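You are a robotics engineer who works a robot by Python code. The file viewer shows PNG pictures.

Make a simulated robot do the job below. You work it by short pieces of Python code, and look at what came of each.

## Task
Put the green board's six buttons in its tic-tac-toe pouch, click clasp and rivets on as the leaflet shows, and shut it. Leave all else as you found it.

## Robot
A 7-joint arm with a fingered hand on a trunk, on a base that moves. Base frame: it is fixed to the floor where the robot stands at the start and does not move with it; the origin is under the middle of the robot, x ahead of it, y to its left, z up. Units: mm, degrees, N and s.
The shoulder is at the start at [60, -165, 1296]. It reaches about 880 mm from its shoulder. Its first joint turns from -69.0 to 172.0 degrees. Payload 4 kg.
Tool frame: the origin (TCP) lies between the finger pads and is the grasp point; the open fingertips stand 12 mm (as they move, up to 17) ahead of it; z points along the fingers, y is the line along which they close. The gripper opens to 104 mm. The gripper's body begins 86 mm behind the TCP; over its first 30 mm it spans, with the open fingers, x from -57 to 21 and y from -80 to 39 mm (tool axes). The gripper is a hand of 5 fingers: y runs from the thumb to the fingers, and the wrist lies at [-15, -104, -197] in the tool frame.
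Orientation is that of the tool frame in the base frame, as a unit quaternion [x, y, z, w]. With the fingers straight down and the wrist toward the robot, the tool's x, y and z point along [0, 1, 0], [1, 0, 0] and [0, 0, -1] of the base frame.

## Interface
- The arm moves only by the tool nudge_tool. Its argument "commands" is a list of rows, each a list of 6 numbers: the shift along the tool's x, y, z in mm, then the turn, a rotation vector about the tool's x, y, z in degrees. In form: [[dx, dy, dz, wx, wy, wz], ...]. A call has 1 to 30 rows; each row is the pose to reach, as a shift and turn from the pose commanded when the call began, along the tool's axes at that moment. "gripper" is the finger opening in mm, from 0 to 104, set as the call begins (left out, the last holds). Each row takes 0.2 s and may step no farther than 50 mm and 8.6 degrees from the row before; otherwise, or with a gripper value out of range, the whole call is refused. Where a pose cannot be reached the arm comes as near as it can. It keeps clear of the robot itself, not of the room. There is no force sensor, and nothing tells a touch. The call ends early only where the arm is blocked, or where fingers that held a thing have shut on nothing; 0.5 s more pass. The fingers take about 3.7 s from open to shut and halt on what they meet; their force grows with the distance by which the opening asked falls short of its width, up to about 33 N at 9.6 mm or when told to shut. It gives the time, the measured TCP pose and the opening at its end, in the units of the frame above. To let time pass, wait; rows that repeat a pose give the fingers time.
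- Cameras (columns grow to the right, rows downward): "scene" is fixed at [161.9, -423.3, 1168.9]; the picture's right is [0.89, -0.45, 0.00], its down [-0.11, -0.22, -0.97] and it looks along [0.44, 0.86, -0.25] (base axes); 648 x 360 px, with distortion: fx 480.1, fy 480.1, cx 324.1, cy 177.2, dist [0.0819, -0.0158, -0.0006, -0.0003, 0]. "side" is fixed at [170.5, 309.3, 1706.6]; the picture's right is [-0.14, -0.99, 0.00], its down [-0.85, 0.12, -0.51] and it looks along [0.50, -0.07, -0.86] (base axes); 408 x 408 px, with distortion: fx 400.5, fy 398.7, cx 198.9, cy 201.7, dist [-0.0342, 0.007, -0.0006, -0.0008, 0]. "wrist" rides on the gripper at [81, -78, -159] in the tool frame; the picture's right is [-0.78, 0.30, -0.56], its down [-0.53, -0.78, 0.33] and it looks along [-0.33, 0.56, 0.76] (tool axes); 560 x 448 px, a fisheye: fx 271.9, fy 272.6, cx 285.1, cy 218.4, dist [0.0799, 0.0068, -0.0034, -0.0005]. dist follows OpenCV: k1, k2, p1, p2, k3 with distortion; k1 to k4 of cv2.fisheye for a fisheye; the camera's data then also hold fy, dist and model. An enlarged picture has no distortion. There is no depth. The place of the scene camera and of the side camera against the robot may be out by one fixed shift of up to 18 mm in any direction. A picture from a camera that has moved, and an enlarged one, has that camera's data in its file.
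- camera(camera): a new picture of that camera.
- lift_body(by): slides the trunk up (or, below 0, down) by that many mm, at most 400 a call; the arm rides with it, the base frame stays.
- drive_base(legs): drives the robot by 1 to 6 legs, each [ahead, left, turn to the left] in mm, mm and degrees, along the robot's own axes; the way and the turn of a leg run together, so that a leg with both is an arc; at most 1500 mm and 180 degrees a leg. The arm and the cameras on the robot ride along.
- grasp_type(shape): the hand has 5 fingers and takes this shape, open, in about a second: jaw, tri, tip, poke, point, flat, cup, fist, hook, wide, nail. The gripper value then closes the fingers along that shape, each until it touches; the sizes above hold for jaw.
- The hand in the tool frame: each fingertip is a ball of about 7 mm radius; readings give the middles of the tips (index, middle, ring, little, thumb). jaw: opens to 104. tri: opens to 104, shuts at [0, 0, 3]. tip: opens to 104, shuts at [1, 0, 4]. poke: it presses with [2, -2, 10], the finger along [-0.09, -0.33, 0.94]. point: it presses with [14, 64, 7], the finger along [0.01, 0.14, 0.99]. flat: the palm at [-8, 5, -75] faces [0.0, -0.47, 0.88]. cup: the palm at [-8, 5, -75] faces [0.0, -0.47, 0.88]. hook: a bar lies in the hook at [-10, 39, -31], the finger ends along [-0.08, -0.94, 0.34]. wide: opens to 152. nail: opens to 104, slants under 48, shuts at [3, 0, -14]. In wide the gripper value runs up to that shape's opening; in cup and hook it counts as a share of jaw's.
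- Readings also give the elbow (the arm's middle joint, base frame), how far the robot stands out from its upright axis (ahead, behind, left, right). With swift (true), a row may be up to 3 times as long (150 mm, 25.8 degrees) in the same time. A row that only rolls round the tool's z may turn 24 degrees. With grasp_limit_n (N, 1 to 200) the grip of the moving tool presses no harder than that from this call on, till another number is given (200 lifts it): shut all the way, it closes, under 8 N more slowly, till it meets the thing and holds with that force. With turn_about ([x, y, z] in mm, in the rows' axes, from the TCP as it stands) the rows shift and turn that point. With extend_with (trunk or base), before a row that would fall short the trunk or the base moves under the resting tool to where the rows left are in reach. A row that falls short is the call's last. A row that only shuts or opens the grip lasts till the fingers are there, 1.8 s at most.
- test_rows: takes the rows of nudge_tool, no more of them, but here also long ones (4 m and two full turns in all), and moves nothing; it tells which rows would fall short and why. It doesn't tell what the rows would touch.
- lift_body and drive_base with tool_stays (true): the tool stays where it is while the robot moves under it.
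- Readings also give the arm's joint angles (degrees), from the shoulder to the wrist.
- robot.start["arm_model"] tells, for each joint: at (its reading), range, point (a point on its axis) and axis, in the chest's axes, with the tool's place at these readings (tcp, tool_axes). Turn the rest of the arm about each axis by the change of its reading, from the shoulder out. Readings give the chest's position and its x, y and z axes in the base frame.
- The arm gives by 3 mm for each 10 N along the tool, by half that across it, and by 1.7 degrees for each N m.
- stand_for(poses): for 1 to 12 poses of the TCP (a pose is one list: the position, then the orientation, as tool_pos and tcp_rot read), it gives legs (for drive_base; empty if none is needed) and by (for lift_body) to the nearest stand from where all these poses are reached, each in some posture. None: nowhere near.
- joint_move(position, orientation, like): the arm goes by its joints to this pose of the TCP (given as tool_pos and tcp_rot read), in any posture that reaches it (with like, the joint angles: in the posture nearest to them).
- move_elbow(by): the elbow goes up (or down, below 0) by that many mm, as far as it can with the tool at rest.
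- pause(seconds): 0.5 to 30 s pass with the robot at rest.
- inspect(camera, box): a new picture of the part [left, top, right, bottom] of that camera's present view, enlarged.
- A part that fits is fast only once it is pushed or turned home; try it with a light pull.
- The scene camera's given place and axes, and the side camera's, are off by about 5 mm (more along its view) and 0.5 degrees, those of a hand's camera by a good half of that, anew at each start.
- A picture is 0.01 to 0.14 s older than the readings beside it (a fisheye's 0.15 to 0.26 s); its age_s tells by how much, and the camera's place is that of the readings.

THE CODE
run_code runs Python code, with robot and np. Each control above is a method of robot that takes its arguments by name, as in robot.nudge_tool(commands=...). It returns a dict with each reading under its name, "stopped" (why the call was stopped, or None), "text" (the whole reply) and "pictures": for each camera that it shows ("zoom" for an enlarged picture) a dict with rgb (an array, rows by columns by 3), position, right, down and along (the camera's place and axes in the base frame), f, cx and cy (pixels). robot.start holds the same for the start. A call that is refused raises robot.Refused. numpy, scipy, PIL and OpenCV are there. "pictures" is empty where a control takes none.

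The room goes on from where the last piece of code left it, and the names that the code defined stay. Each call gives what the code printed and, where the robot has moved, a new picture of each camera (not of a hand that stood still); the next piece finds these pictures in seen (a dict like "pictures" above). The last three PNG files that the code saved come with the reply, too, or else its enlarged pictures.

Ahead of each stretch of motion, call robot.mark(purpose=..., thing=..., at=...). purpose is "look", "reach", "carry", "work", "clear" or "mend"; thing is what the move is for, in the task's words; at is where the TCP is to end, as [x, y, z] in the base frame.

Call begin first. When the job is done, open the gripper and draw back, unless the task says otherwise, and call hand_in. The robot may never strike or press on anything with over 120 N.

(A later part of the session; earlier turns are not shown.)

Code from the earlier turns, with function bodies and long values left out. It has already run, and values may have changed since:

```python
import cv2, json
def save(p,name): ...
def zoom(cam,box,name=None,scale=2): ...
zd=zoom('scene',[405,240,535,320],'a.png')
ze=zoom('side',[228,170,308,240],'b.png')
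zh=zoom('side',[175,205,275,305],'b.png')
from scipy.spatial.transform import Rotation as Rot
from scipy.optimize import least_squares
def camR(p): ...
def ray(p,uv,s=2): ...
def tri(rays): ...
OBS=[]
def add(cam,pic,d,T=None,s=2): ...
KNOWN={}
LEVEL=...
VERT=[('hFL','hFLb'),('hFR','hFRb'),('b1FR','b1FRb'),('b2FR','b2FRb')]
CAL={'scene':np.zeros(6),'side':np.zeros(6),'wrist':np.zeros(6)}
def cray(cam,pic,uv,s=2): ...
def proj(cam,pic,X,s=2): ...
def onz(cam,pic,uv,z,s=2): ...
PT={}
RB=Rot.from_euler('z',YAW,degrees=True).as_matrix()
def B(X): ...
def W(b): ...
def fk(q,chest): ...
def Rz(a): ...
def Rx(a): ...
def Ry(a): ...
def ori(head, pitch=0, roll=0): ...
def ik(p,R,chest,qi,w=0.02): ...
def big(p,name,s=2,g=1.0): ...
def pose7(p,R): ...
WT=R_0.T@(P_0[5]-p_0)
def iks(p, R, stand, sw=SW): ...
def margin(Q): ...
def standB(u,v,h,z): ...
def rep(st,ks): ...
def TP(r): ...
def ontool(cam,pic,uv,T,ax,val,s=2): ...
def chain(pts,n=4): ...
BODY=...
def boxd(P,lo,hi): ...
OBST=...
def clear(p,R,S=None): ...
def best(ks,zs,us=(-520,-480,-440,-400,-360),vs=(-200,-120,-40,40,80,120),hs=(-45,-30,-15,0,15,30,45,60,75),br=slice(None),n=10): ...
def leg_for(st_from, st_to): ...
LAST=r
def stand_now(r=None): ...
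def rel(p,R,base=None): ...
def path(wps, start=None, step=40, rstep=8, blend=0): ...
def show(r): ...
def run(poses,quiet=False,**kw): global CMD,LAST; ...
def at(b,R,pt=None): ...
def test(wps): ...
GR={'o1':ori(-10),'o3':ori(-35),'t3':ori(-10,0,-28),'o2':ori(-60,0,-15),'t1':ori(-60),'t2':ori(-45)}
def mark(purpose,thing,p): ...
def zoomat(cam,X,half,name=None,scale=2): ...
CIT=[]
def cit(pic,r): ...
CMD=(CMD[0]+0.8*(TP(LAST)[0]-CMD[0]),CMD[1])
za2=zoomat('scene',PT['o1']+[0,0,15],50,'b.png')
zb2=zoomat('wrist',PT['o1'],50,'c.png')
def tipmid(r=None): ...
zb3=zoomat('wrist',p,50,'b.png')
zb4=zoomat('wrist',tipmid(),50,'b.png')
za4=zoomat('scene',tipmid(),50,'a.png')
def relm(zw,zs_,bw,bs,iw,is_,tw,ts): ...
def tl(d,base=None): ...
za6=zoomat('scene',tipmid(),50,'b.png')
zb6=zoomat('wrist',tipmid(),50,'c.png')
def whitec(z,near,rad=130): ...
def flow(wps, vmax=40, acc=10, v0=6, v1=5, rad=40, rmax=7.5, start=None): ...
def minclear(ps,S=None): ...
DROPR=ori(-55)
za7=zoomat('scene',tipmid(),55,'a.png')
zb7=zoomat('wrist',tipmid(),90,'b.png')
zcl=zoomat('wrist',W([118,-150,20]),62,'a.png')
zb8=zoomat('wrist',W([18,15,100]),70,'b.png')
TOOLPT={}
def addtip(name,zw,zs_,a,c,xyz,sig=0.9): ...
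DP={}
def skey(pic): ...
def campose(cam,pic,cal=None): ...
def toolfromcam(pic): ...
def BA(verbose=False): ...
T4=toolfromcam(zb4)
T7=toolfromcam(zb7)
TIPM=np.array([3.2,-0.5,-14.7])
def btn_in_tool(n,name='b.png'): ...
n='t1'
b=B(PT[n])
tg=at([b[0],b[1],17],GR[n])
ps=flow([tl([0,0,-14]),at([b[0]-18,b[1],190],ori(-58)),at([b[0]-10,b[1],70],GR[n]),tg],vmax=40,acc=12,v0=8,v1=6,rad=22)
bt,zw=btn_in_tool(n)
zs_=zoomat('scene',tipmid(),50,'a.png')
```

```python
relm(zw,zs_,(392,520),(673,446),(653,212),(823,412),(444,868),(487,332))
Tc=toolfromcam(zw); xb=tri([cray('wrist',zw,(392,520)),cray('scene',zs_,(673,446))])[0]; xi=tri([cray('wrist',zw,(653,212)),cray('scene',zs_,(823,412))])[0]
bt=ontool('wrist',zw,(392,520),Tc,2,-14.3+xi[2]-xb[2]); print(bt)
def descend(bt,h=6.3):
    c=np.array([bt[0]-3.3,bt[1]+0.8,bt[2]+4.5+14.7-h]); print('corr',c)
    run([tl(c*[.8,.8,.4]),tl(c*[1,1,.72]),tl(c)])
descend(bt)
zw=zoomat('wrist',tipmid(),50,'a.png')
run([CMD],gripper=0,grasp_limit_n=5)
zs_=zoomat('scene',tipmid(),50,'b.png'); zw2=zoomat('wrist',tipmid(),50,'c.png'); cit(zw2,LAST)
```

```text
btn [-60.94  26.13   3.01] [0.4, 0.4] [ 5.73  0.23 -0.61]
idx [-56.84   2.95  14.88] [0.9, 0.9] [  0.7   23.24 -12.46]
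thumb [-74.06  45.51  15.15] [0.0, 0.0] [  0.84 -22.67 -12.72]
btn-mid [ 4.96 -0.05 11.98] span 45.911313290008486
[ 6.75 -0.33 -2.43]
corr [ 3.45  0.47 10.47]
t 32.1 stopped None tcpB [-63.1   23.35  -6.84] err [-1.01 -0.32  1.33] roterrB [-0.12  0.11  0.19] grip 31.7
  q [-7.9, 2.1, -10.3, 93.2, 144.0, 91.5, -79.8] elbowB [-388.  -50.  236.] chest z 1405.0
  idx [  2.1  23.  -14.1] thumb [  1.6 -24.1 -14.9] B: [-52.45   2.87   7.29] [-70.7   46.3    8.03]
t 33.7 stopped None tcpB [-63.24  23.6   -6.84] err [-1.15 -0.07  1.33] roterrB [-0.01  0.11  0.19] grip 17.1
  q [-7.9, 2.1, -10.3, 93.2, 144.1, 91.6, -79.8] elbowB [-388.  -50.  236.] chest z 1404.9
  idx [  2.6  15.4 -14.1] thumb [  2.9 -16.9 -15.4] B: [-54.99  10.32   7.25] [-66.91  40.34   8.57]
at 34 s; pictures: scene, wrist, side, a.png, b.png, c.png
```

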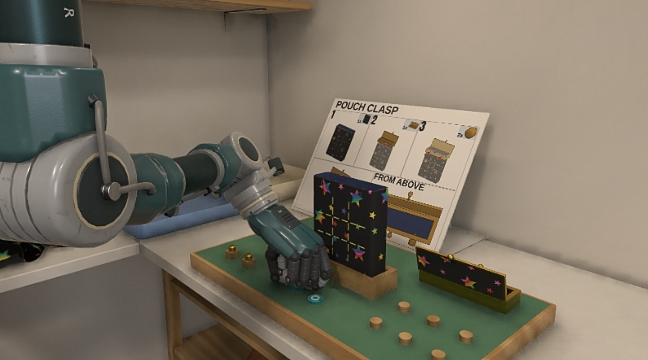

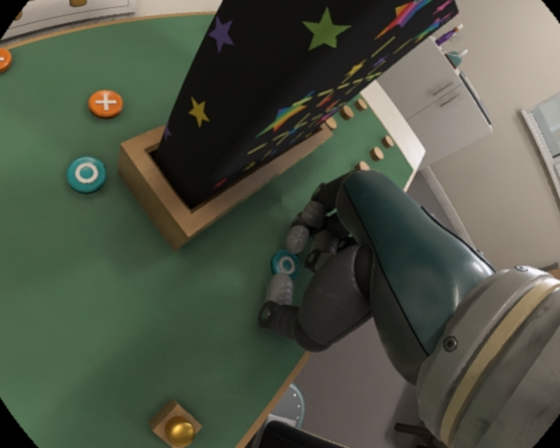

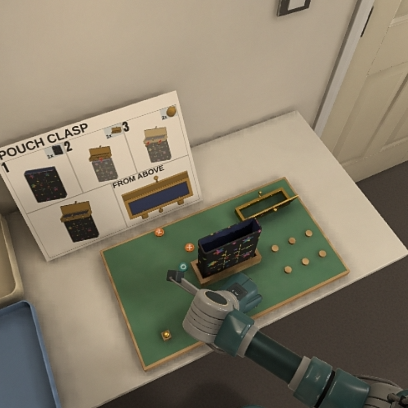

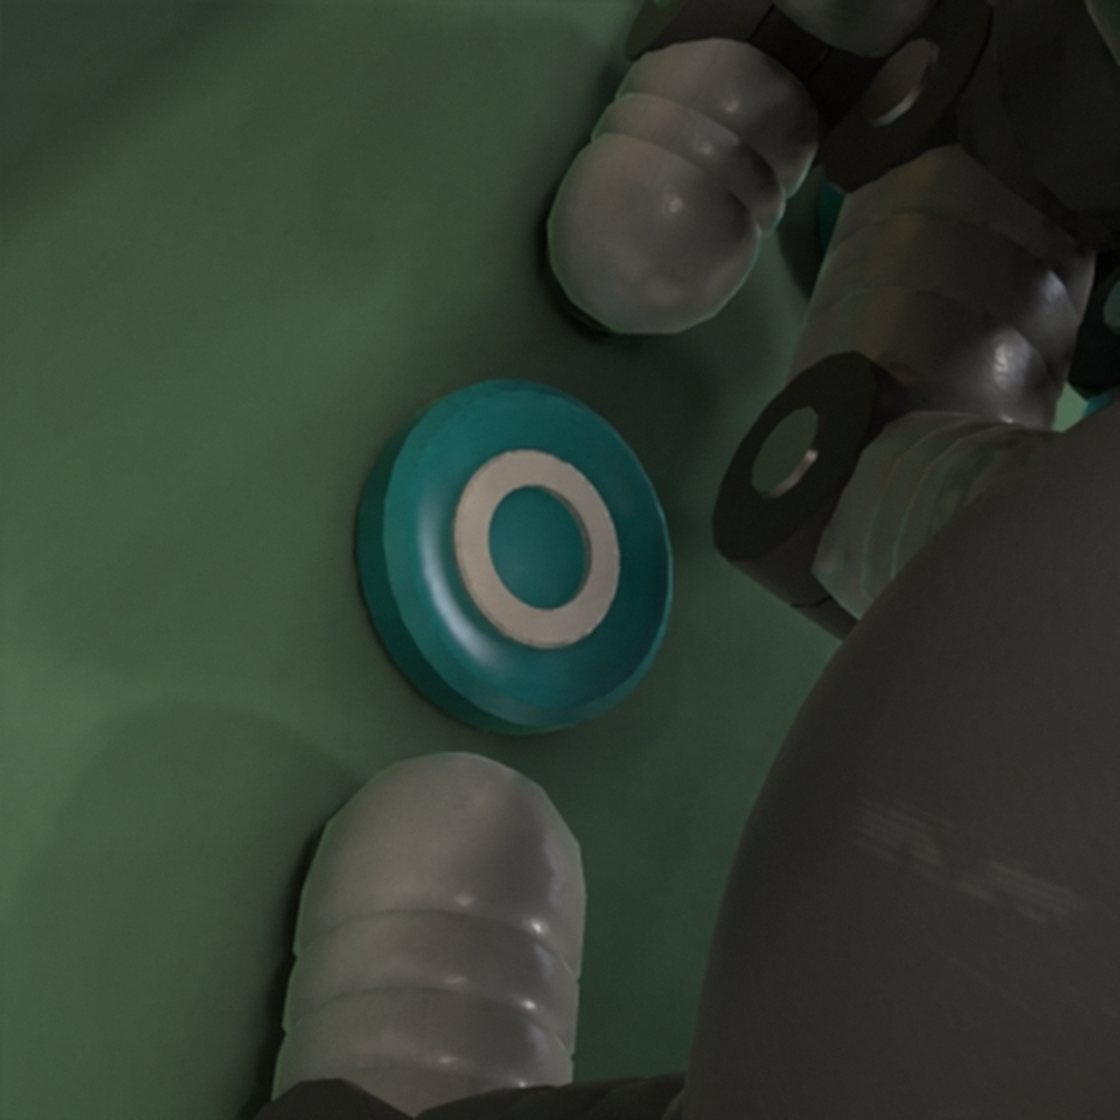

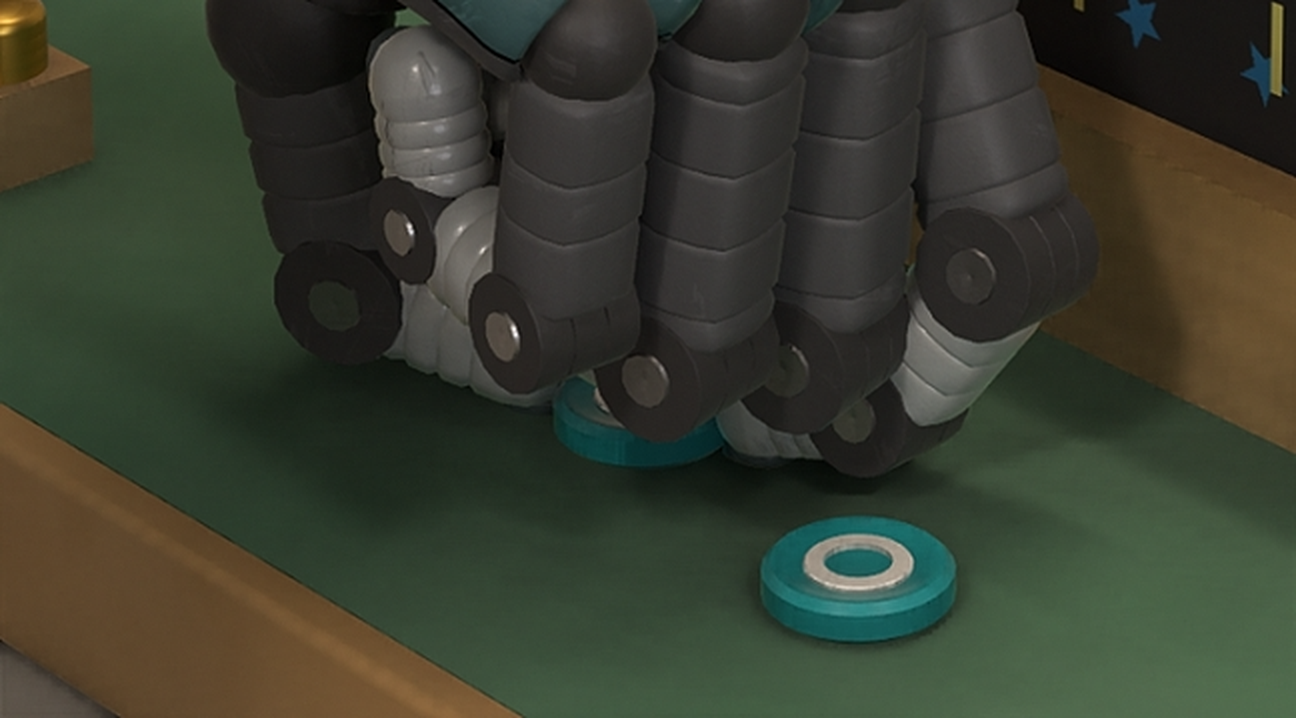

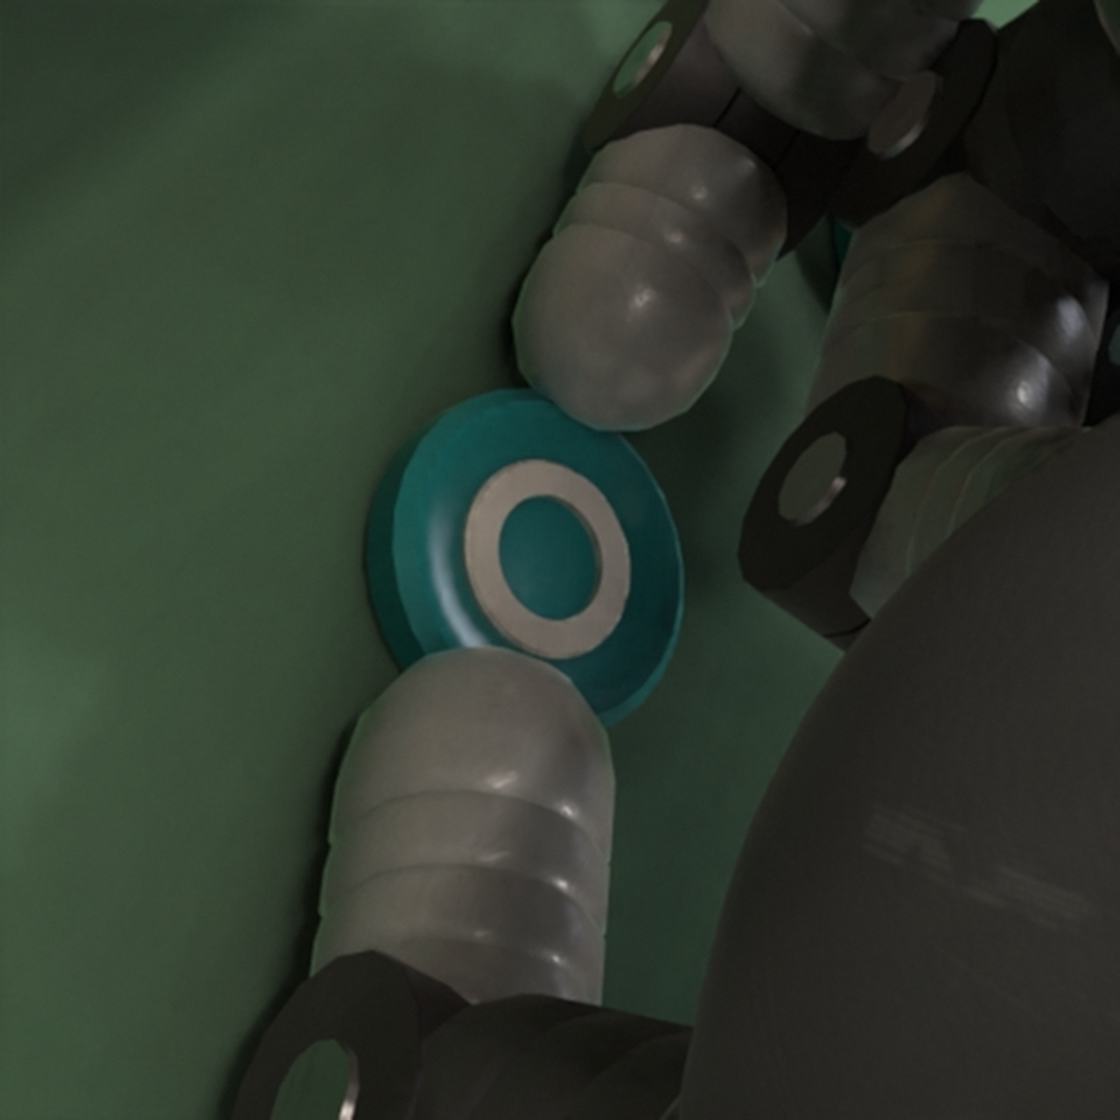

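```python
print(ontool('wrist',zw2,(548,558),toolfromcam(zw2),2,-11.6),ontool('wrist',zw,(538,548),toolfromcam(zw),2,-11.6))
run([CMD,CMD,tl([-0.8,0,-1.5]),tl([-1.5,0,-1.5]),tl([-1.5,0,0])],gripper=29)
run([CMD],gripper=0,grasp_limit_n=5)
def ringc(z,near):
    a=cv2.resize(z['rgb'],None,fx=2,fy=2,interpolation=cv2.INTER_CUBIC).astype(float)
    from scipy import ndimage as ni
    teal=(a[...,2]>1.35*a[...,0])&(a[...,2]>0.8*a[...,1]); lab,n=ni.label(ni.binary_opening(teal,iterations=2)); best=None
    for i in range(1,n+1):
        m=lab==i;A=m.sum()
        if 4000<A<14000:
            c=np.array(ni.center_of_mass(m))[::-1]; d=np.linalg.norm(c-near)
            if best is None or d<best[2]: best=(c,A,d)
    return best
zw2=zoomat('wrist',tipmid(),50,'c.png'); cit(zw2,LAST); c=ringc(zw2,(530,540)); print(c,ontool('wrist',zw2,c[0],toolfromcam(zw2),2,-11.6))
```

```text
[  1.54   0.01 -11.6 ] [  1.43  -0.06 -11.6 ]
t 36.0 stopped None tcpB [-64.19  23.57  -7.74] err [-0.71  0.46  0.43] roterrB [-0.13  0.22  0.19] grip 28.5
  q [-8.1, 2.2, -10.2, 93.4, 144.1, 91.5, -79.8] elbowB [-391.  -47.  238.] chest z 1404.9
  idx [  2.2  20.9 -13.7] thumb [  2.  -21.5 -14.3] B: [-54.2    5.08   5.96] [-70.4   44.26   6.54]
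t 37.4 stopped None tcpB [-65.09  23.    -6.94] err [-1.6  -0.1   1.23] roterrB [-0.13  0.22  0.19] grip 17.5
  q [-8.2, 2.1, -10.3, 93.5, 144.1, 91.6, -79.9] elbowB [-390.  -48.  238.] chest z 1404.9
  idx [  3.3  16.3 -14.3] thumb [  2.3 -17.3 -15.6] B: [-55.82   9.18   7.36] [-69.43  39.92   8.64]
(array([529.39, 562.83]), np.int64(9211), np.float64(22.834988926468327)) [  2.88  -0.28 -11.6 ]
at 37 s; pictures: scene, wrist, side, c.png
```

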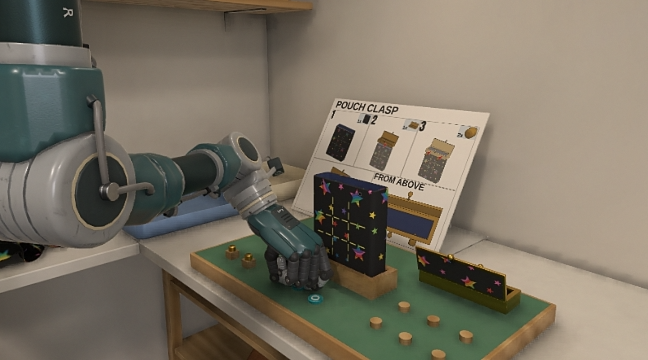

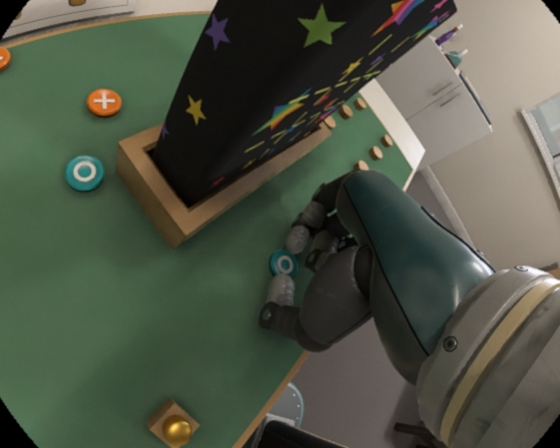

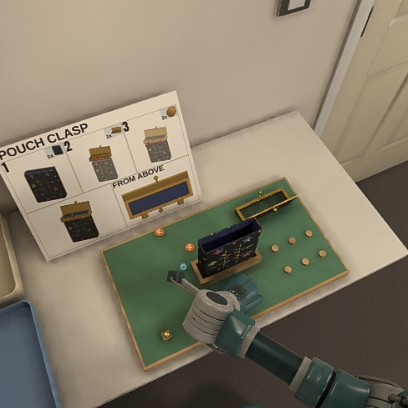

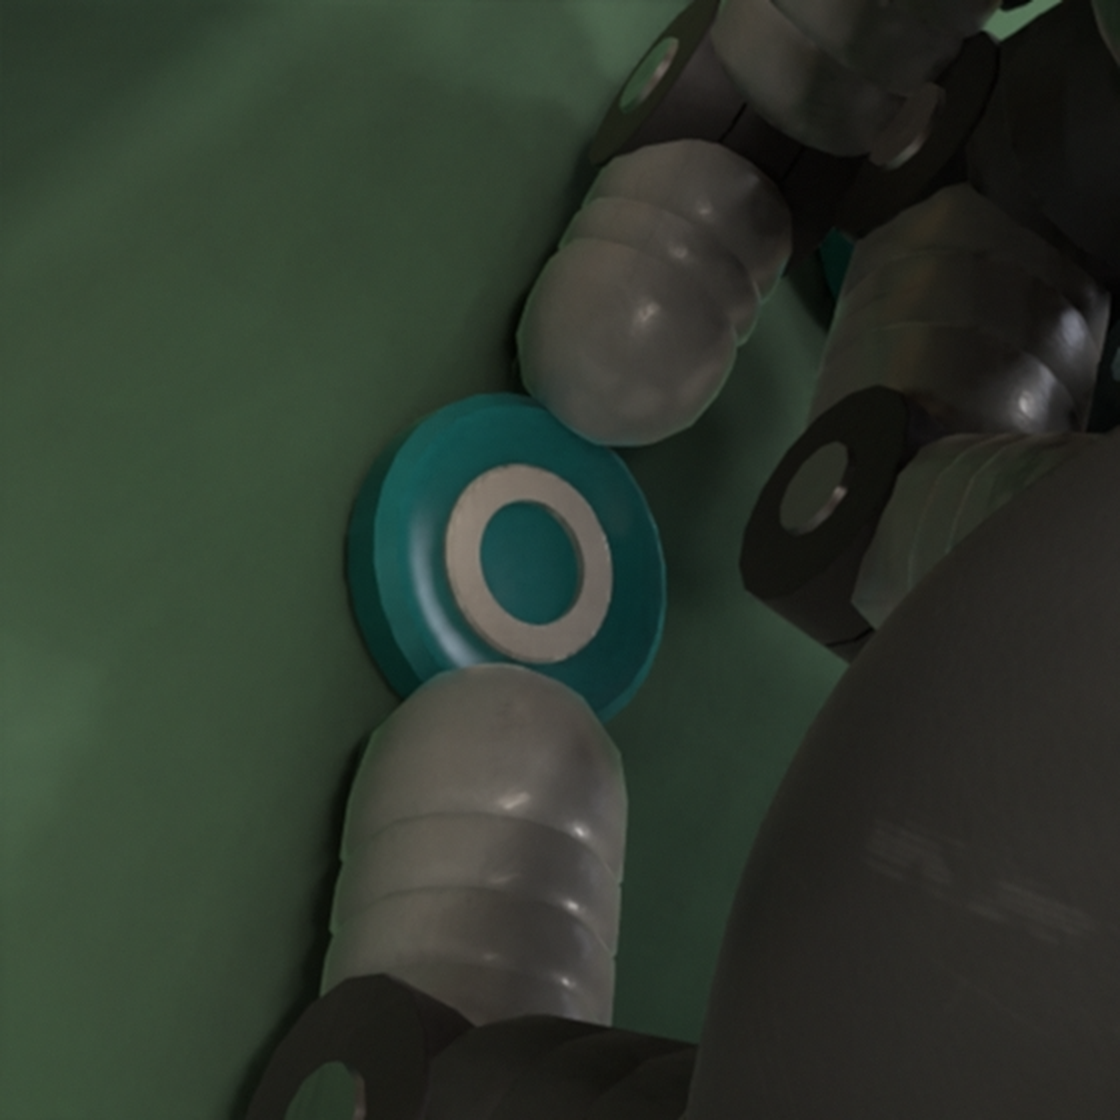

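```python
print('cmd offset at good grasp (B)',B(CMD[0]+CMD[1]@TIPM)-B(PT['t1']))
dr=at([18.5,-10,168],DROPR,[3.5,0,-7.])
mark('carry','button',dr[0])
run([tl([0,0,-1]),tl([0,0,-3]),tl([0,0,-6]),tl([0,0,-10])])
zw2=zoomat('wrist',tipmid(),50,'c.png'); cit(zw2,LAST); c=ringc(zw2,(530,540)); print(c,ontool('wrist',zw2,c[0],toolfromcam(zw2),2,-9.5)); zs_=zoomat('scene',tipmid(),50,'b.png')
```

```text
cmd offset at good grasp (B) [1.98 0.29 2.04]
t 38.5 stopped None tcpB [-64.82  23.55   1.56] err [-1.34  0.44 -0.27] roterrB [-0.13  0.22  0.19] grip 16.5
  q [-8.3, 2.1, -10.2, 95.4, 144.0, 93.0, -80.9] elbowB [-390.  -48.  238.] chest z 1404.9
  idx [  3.   15.7 -13.9] thumb [  2.3 -17.3 -15.6] B: [-56.06  10.17  15.46] [-69.16  40.47  17.14]
(array([527.45, 527.3 ]), np.int64(9431), np.float64(12.948618132940176)) [ 2.73  0.49 -9.5 ]
at 39 s; pictures: scene, wrist, side, c.png, b.png
```

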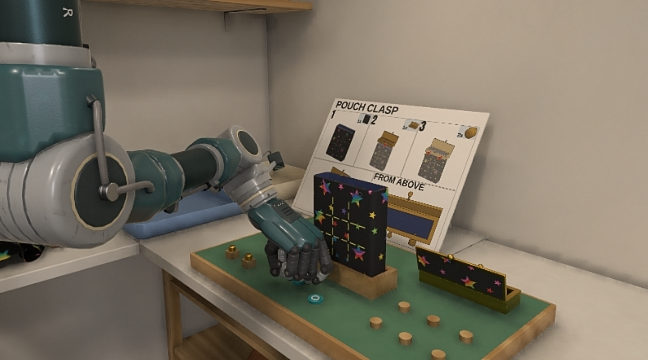

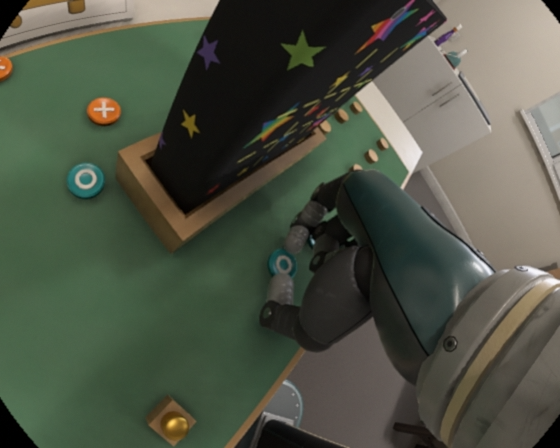

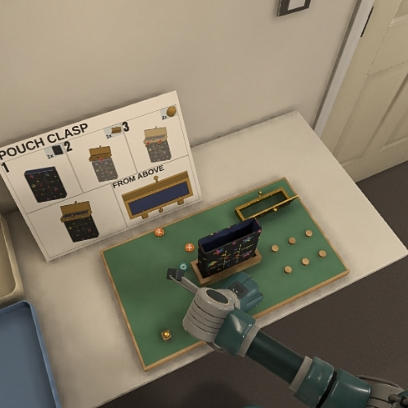

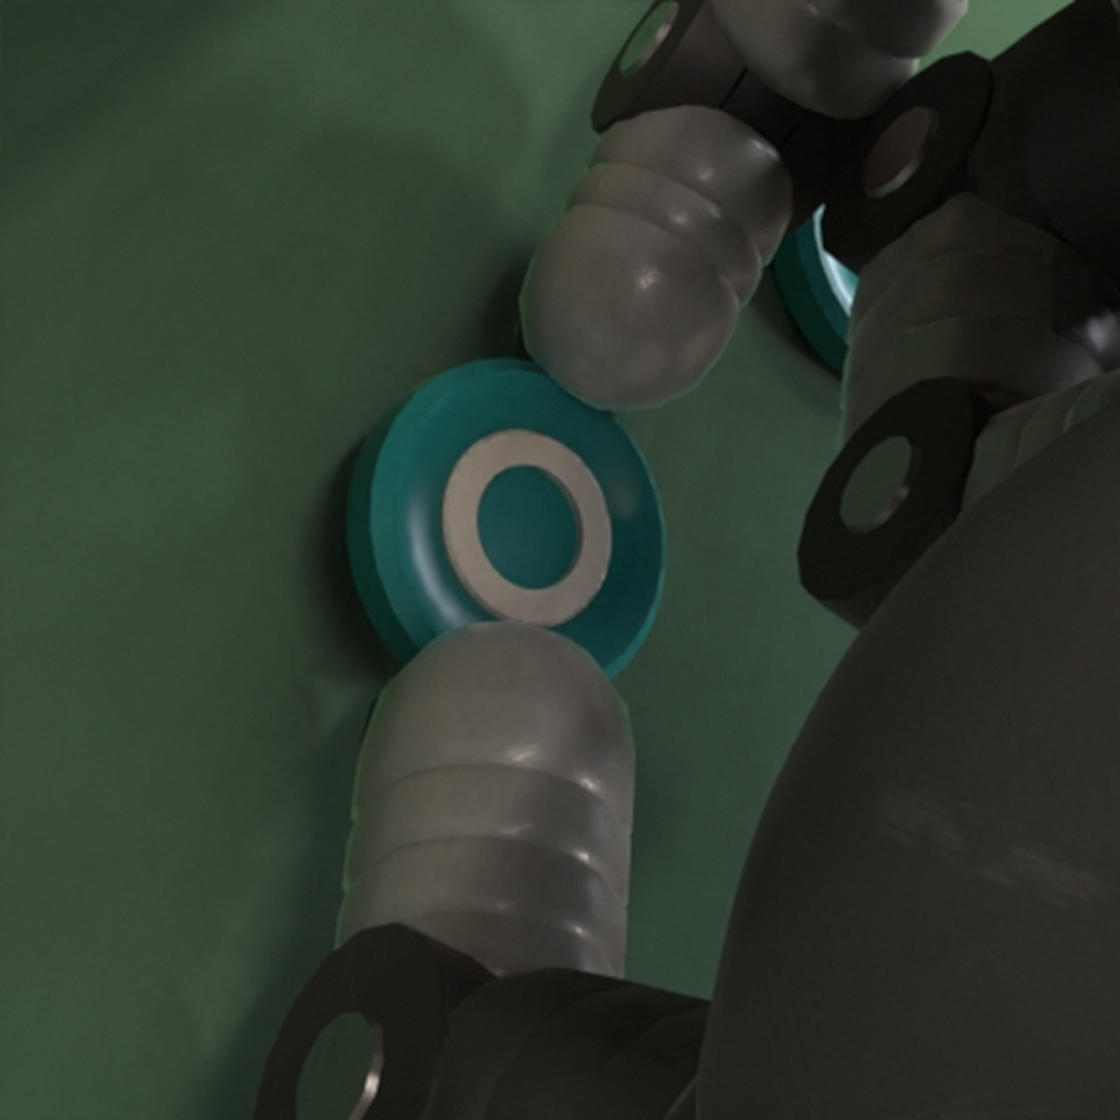

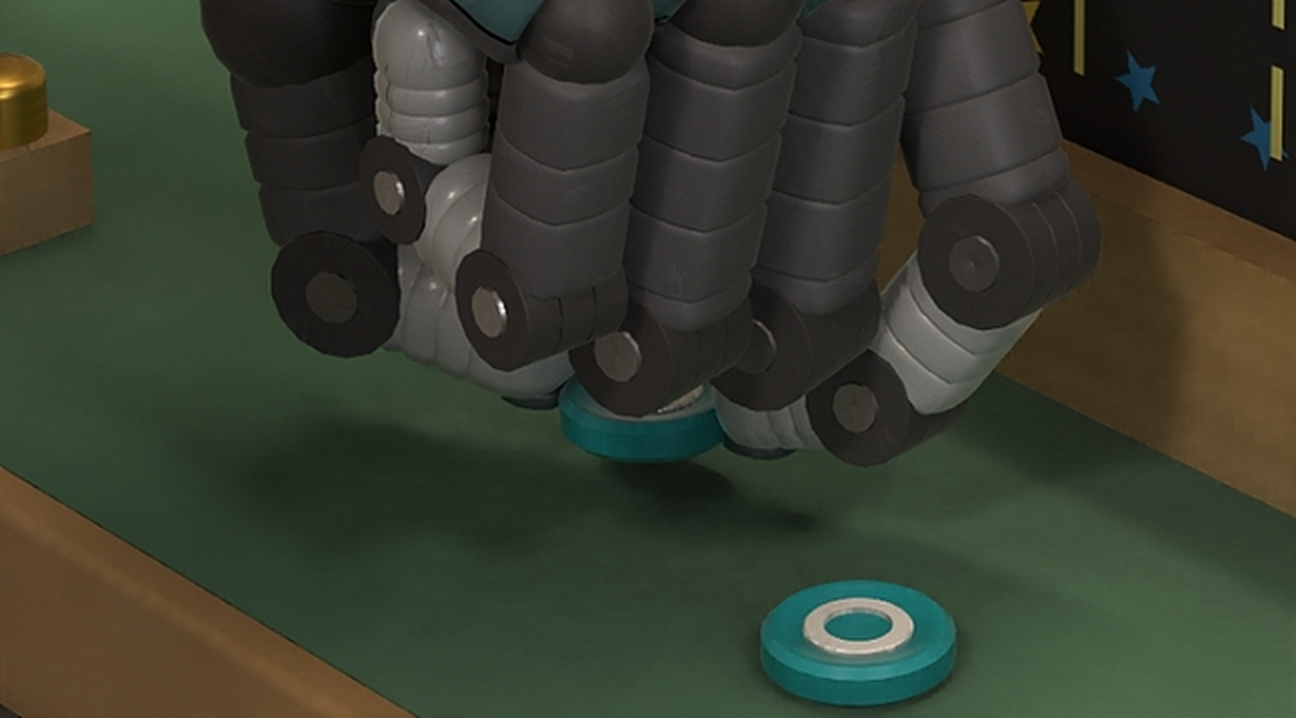

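```python
BTN=np.array([3.3,0,-8.])
def dropit(via,v):
    dr=at([20,v,167],DROPR,BTN); mark('carry','button',dr[0])
    ps=flow(via+[at([20,v,190],DROPR,BTN),dr],vmax=34,acc=9,v0=7,v1=4,rad=20)
    print(len(ps),minclear(ps[:-2])); run(ps)
    assert LAST['grip_width']>13
    zoomat('scene',tipmid(),55,'a.png',1); 
    print('btn at',B(TP(LAST)[0]+TP(LAST)[1]@BTN)); assert abs(B(TP(LAST)[0]+TP(LAST)[1]@BTN)[0]-18)<3
    mark('clear','button',CMD[0]); run([CMD],gripper=32)
    z=zoomat('wrist',W([18,0,80]),80); big(z,'b.png',1,0.55)
b=B(tipmid())
dropit([at([b[0]-8,b[1],100],ori(-62),BTN),at([b[0]-5,0,185],DROPR,BTN)],-20)
```

```text
13 {'pouch': 20.0, 'holder': 21.1, 'clasp': 108.0, 'rv1': 103.4, 'rv2': 53.9, 'rest': 53.5, 'leaf': 240.9}
t 41.6 stopped None tcpB [ 15.82 -21.68 158.36] err [-1.48  0.22 -0.64] roterrB [ 0.04 -0.23  0.1 ] grip 16.2
  q [0.0, 9.7, -1.8, 115.0, 152.4, 104.4, -111.1] elbowB [-328.  -76.  242.] chest z 1406.7
  idx [  3.   15.7 -13.9] thumb [  2.8 -16.8 -15. ] B: [ 27.25 -32.81 172.3 ] [  8.39  -6.33 173.34]
btn at [ 18.49 -19.78 166.37]
t 43.2 stopped None tcpB [ 15.73 -21.65 158.46] err [-1.57  0.24 -0.54] roterrB [-0.08 -0.24  0.1 ] grip 31.5
  q [-0.1, 9.8, -1.8, 115.1, 152.4, 104.5, -111.1] elbowB [-328.  -76.  242.] chest z 1406.7
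  idx [  2.4  23.6 -13.9] thumb [  2.2 -24.2 -14.9] B: [ 31.2  -39.56 172.45] [  3.55  -0.56 173.28]
at 43 s; pictures: scene, wrist, side, a.png, b.png
```

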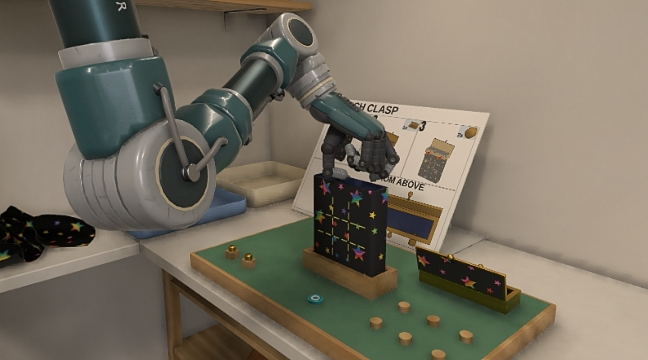

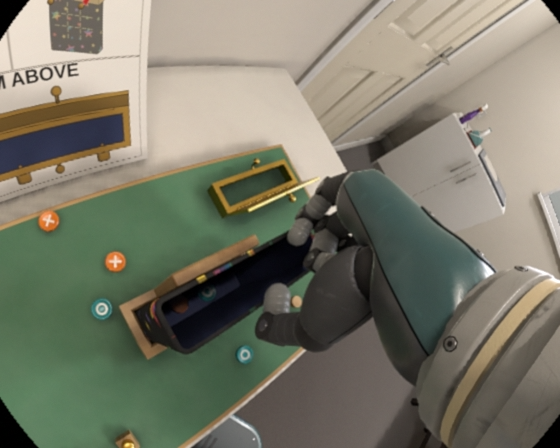

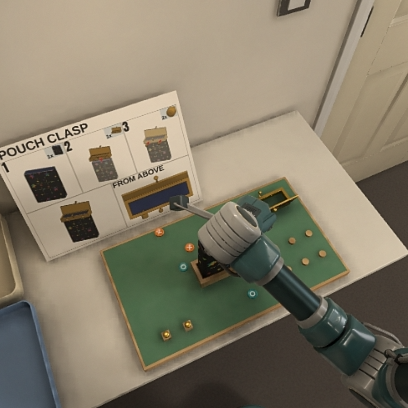

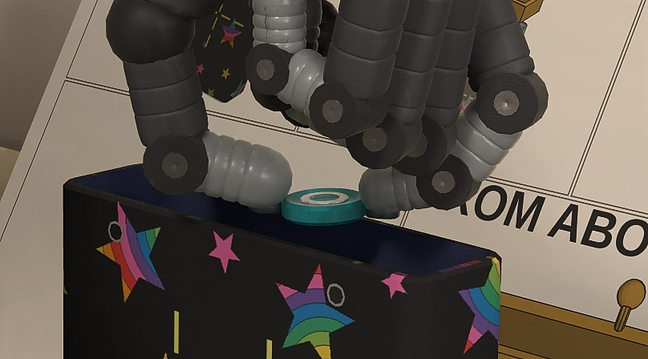

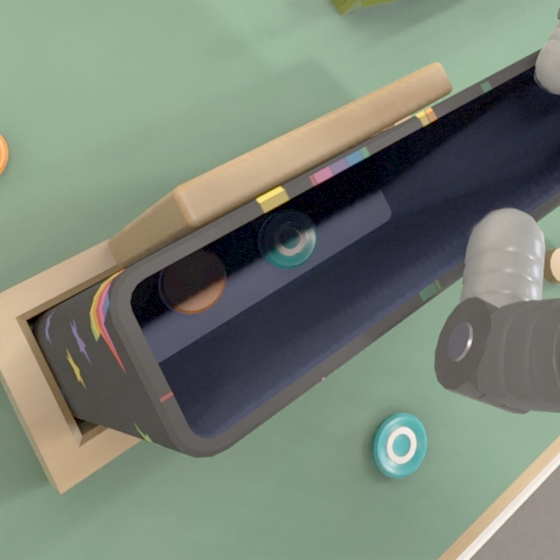

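```python
n='t2'; GR[n]=ori(-53); b=B(PT[n])+[2,0.3,0]; tg=at([b[0],b[1],13],GR[n])
ps=flow([tl([0,0,-14]),at([b[0]-12,b[1],190],GR[n]),at([b[0]-3,b[1],60],GR[n]),at([b[0],b[1],35],GR[n]),tg],vmax=40,acc=10,v0=8,v1=3,rad=22)
print(len(ps),minclear(ps[1:]))
mark('reach','button',tg[0]); run(ps)
def btn_in_tool(n,name='b.png'):
    z=zoomat('wrist',tipmid(),50,name); cit(z,LAST); Tc=toolfromcam(z); c=(ringc if n[0]=='t' else whitec)(z,proj('wrist',z,PT[n])[0])
    dz=np.mean([CMD[0][2]-0.4,TP(LAST)[0][2],Tc[0][2]])-Tc[0][2]
    x=onz('wrist',z,c[0],PT[n][2]-dz); bt=Tc[1].T@(x-Tc[0]); print(n,'px',c,'in tool',bt,'expected',CMD[1].T@(PT[n]-CMD[0])); return bt,z
bt,zw=btn_in_tool(n); zs_=zoomat('scene',tipmid(),50,'a.png')
```

```text
12 {'pouch': 18.4, 'holder': 14.2, 'clasp': 90.3, 'rv1': 141.9, 'rv2': 106.6, 'rest': 53.3, 'leaf': 236.0}
t 46.1 stopped None tcpB [-71.23 -25.26  -1.24] err [ 0.25 -0.82  0.46] roterrB [-0.09 -0.13  0.04] grip 31.5
  q [-17.2, 7.2, -5.8, 101.9, 147.7, 79.7, -93.5] elbowB [-426.  -99.  248.] chest z 1406.2
  idx [  2.4  23.6 -13.9] thumb [  2.2 -24.2 -14.9] B: [-55.13 -42.63  12.73] [-84.09  -4.59  13.6 ]
t2 px (array([468.21, 592.04]), np.int64(9132), np.float64(15.631610937813933)) in tool [ 2.25 -2.38 -6.11] expected [ 1.42 -1.46 -6.12]
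at 46 s; pictures: scene, wrist, side, b.png, a.png
```

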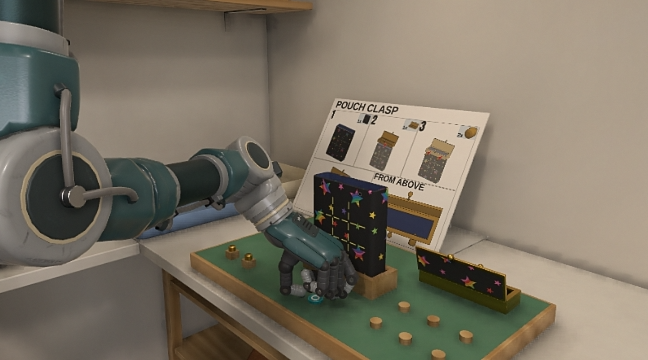

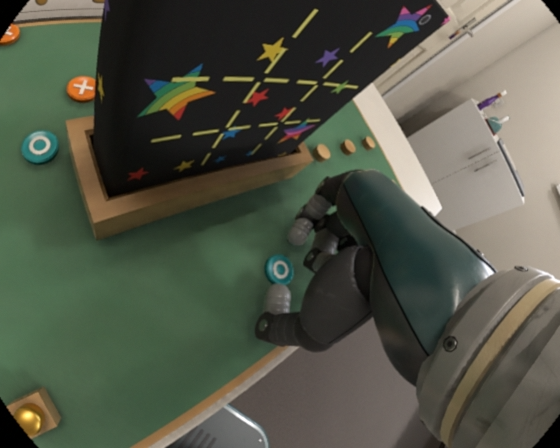

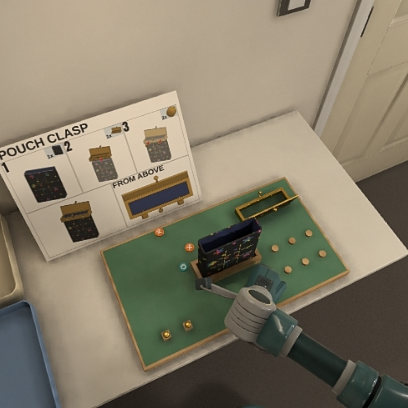

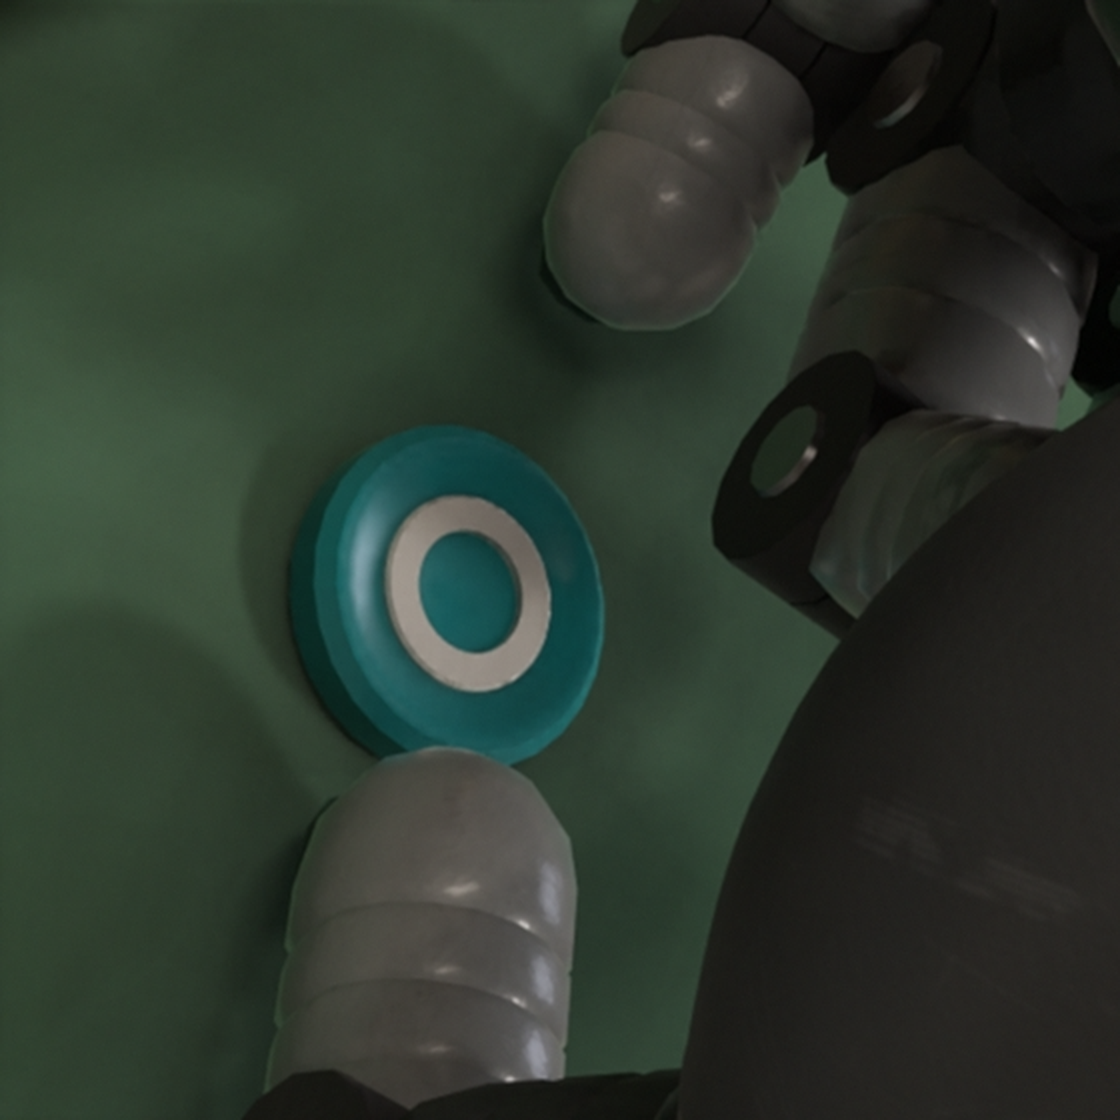

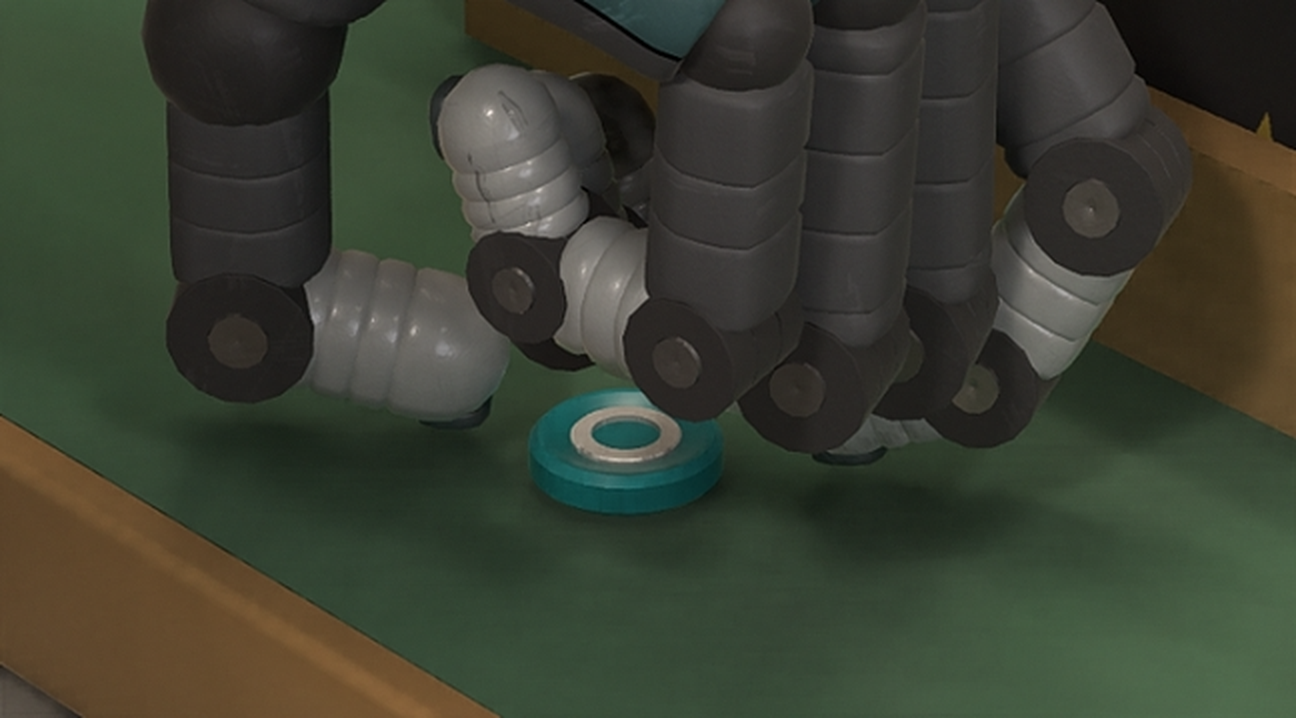

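```python
def descend(bt,h=6.3):
    c=np.array([bt[0]-3.6,bt[1]+0.6,bt[2]+4.5+14.7-h]); print('corr',c)
    run([tl(c*[1,1,.35]),tl(c*[1,1,.7]),tl(c)])
def chk(n,zt=-11.6,name='c.png'):
    z=zoomat('wrist',tipmid(),50,name,1); cit(z,LAST); c=(ringc if n[0]=='t' else whitec)(z,(520,545)); x=ontool('wrist',z,c[0],toolfromcam(z),2,zt); print('check',c,x); return x
def shutlift(n):
    run([CMD],gripper=0,grasp_limit_n=5); chk(n)
    mark('carry','button',W([18,0,160]))
    run([(CMD[0]+[0,0,h],CMD[1]) for h in (1,3,6,10)]); chk(n,-10)
descend(bt); x=chk(n)
assert 2.1<x[0]<4.5
print('cmd offset (B)',B(CMD[0]+CMD[1]@TIPM)-B(PT[n]))
shutlift(n); zs_=zoomat('scene',tipmid(),50,'a.png',1)
```

```text
corr [-1.35 -1.78  6.79]
t 47.4 stopped None tcpB [-75.   -24.24  -7.04] err [-1.37 -0.41  1.45] roterrB [-0.07 -0.25  0.04] grip 31.8
  q [-17.4, 6.9, -6.0, 101.0, 147.2, 78.9, -92.6] elbowB [-431.  -97.  248.] chest z 1406.2
  idx [  2.4  23.6 -13.9] thumb [  2.2 -24.2 -14.9] B: [-58.92 -41.61   6.95] [-87.88  -3.58   7.78]
check (array([491.43, 533.69]), np.int64(9150), np.float64(30.72438014739251)) [  3.68   0.6  -11.6 ]
cmd offset (B) [-0.15  0.91  1.79]
t 49.0 stopped None tcpB [-75.35 -24.03  -7.14] err [-1.73 -0.2   1.35] roterrB [ 0.04 -0.23  0.04] grip 16.8
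  q [-17.4, 6.9, -6.0, 101.0, 147.3, 78.9, -92.6] elbowB [-427.  -94.  246.] chest z 1404.9
  idx [  3.   14.5 -13.5] thumb [  2.6 -17.  -15.4] B: [-64.27 -33.8    6.4 ] [-83.58  -8.9    8.24]
check (array([490.96, 526.02]), np.int64(9275), np.float64(34.69181267833725)) [  4.46  -0.14 -11.6 ]
t 50.1 stopped None tcpB [-76.06 -22.56   1.56] err [-2.44  1.26  0.05] roterrB [-0.09 -0.13  0.04] grip 17.0
  q [-17.7, 6.8, -6.0, 102.9, 147.3, 80.3, -93.5] elbowB [-434.  -92.  246.] chest z 1404.9
  idx [  3.   14.5 -13.5] thumb [  2.6 -17.  -15.4] B: [-64.96 -32.31  15.1 ] [-84.26  -7.4   16.92]
check (array([500.8 , 505.83]), np.int64(9459), np.float64(43.619806455558994)) [  4.52   0.16 -10.  ]
at 50 s; pictures: scene, wrist, side, c.png, a.png
```

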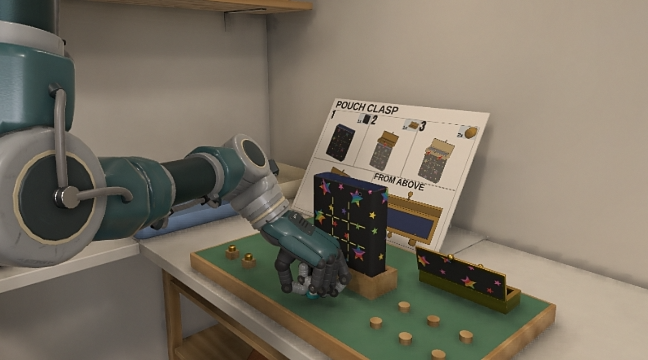

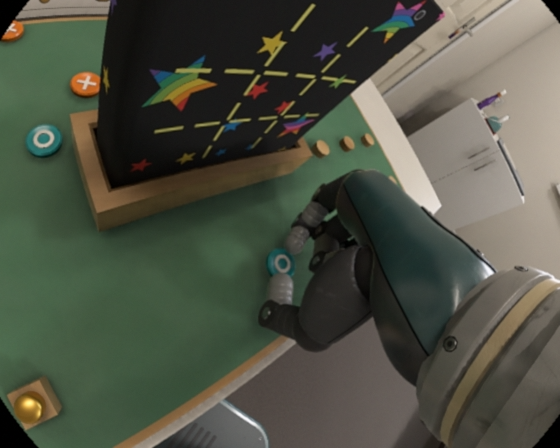

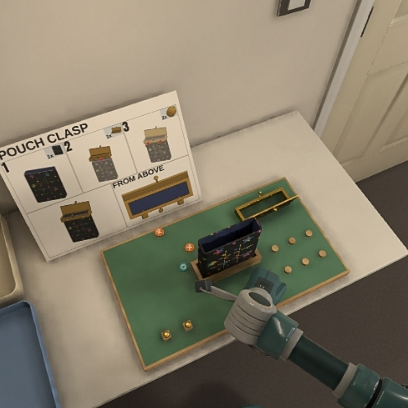

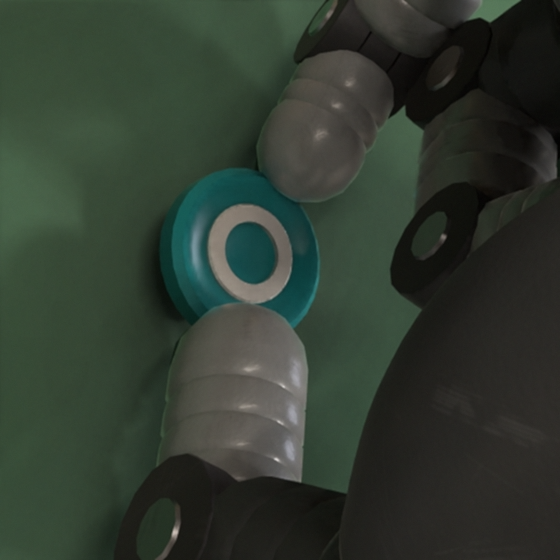

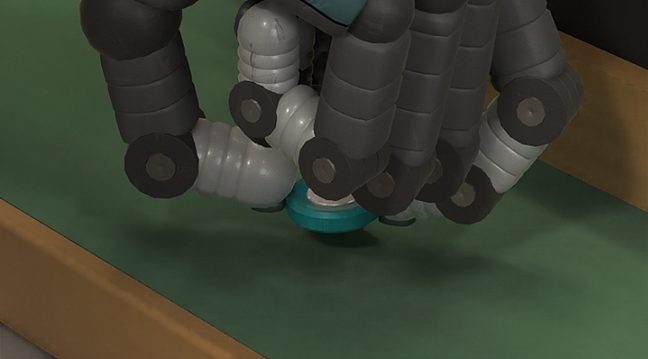

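```python
BTN=np.array([4.2,0,-8.]); b=B(tipmid())
dropit([at([b[0]-3,b[1],100],DROPR,BTN),at([b[0]+3,-30,185],DROPR,BTN)],-35)
def armclear(ps,sws=(-5,15,35)):
    out={}
    for p,R in ps:
        Q,E=iks(p,R,stand_now(),np.radians(np.array(sws,float)))
        if Q is None: return 'far'
        w=p+R@WT
        for e in E:
            S=chain([np.r_[e,68],np.r_[e+(w-e)*.4,48],np.r_[w,52]],5); c=clear(np.zeros(3),np.eye(3),S); c['table']=(B(S[:,:3])[:,2]-S[:,3]).min()
            for k in c: out[k]=round(float(min(out.get(k,999),c[k])))
    return out
n='o3'; b=B(PT[n])+[1,0.3,0]; tg=at([b[0],b[1],13],GR[n])
ps=flow([tl([0,0,-18]),at([125,b[1]-10,185],GR[n]),at([b[0],b[1],60],GR[n]),tg],vmax=40,acc=10,v0=8,v1=3,rad=22)
print(len(ps),minclear(ps[1:]),armclear(ps)); test(ps)
```

```text
13 {'pouch': 19.9, 'holder': 21.2, 'clasp': 93.1, 'rv1': 149.5, 'rv2': 106.9, 'rest': 55.6, 'leaf': 243.0}
t 53.6 stopped None tcpB [ 15.15 -36.19 159.46] err [-1.41  1.22  0.46] roterrB [0.11 0.02 0.1 ] grip 16.2
  q [-1.2, 10.3, 0.7, 116.0, 153.7, 103.4, -112.6] elbowB [-334.  -81.  243.] chest z 1406.4
  idx [  3.   14.5 -13.5] thumb [  2.6 -17.  -15.4] B: [ 25.94 -46.35 172.94] [  7.51 -20.82 174.9 ]
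btn at [ 18.59 -33.79 167.47]
t 55.2 stopped None tcpB [ 15.05 -36.16 159.36] err [-1.51  1.25  0.36] roterrB [0.23 0.04 0.1 ] grip 31.6
  q [-1.2, 10.3, 0.7, 115.9, 153.7, 103.4, -112.6] elbowB [-334.  -81.  243.] chest z 1406.4
  idx [  2.4  22.9 -13.9] thumb [  1.9 -24.1 -14.3] B: [ 30.19 -53.57 173.18] [  2.76 -15.41 173.75]
14 {'pouch': 19.7, 'holder': 78.2, 'clasp': 113.2, 'rv1': 168.8, 'rv2': 168.5, 'rest': 54.1, 'leaf': 29.9} {'pouch': 35, 'holder': 141, 'clasp': 210, 'rv1': 162, 'rv2': 158, 'rest': 81, 'leaf': 176, 'table': 143}
every row is in reach
at 55 s; pictures: scene, wrist, side, a.png, b.png
```

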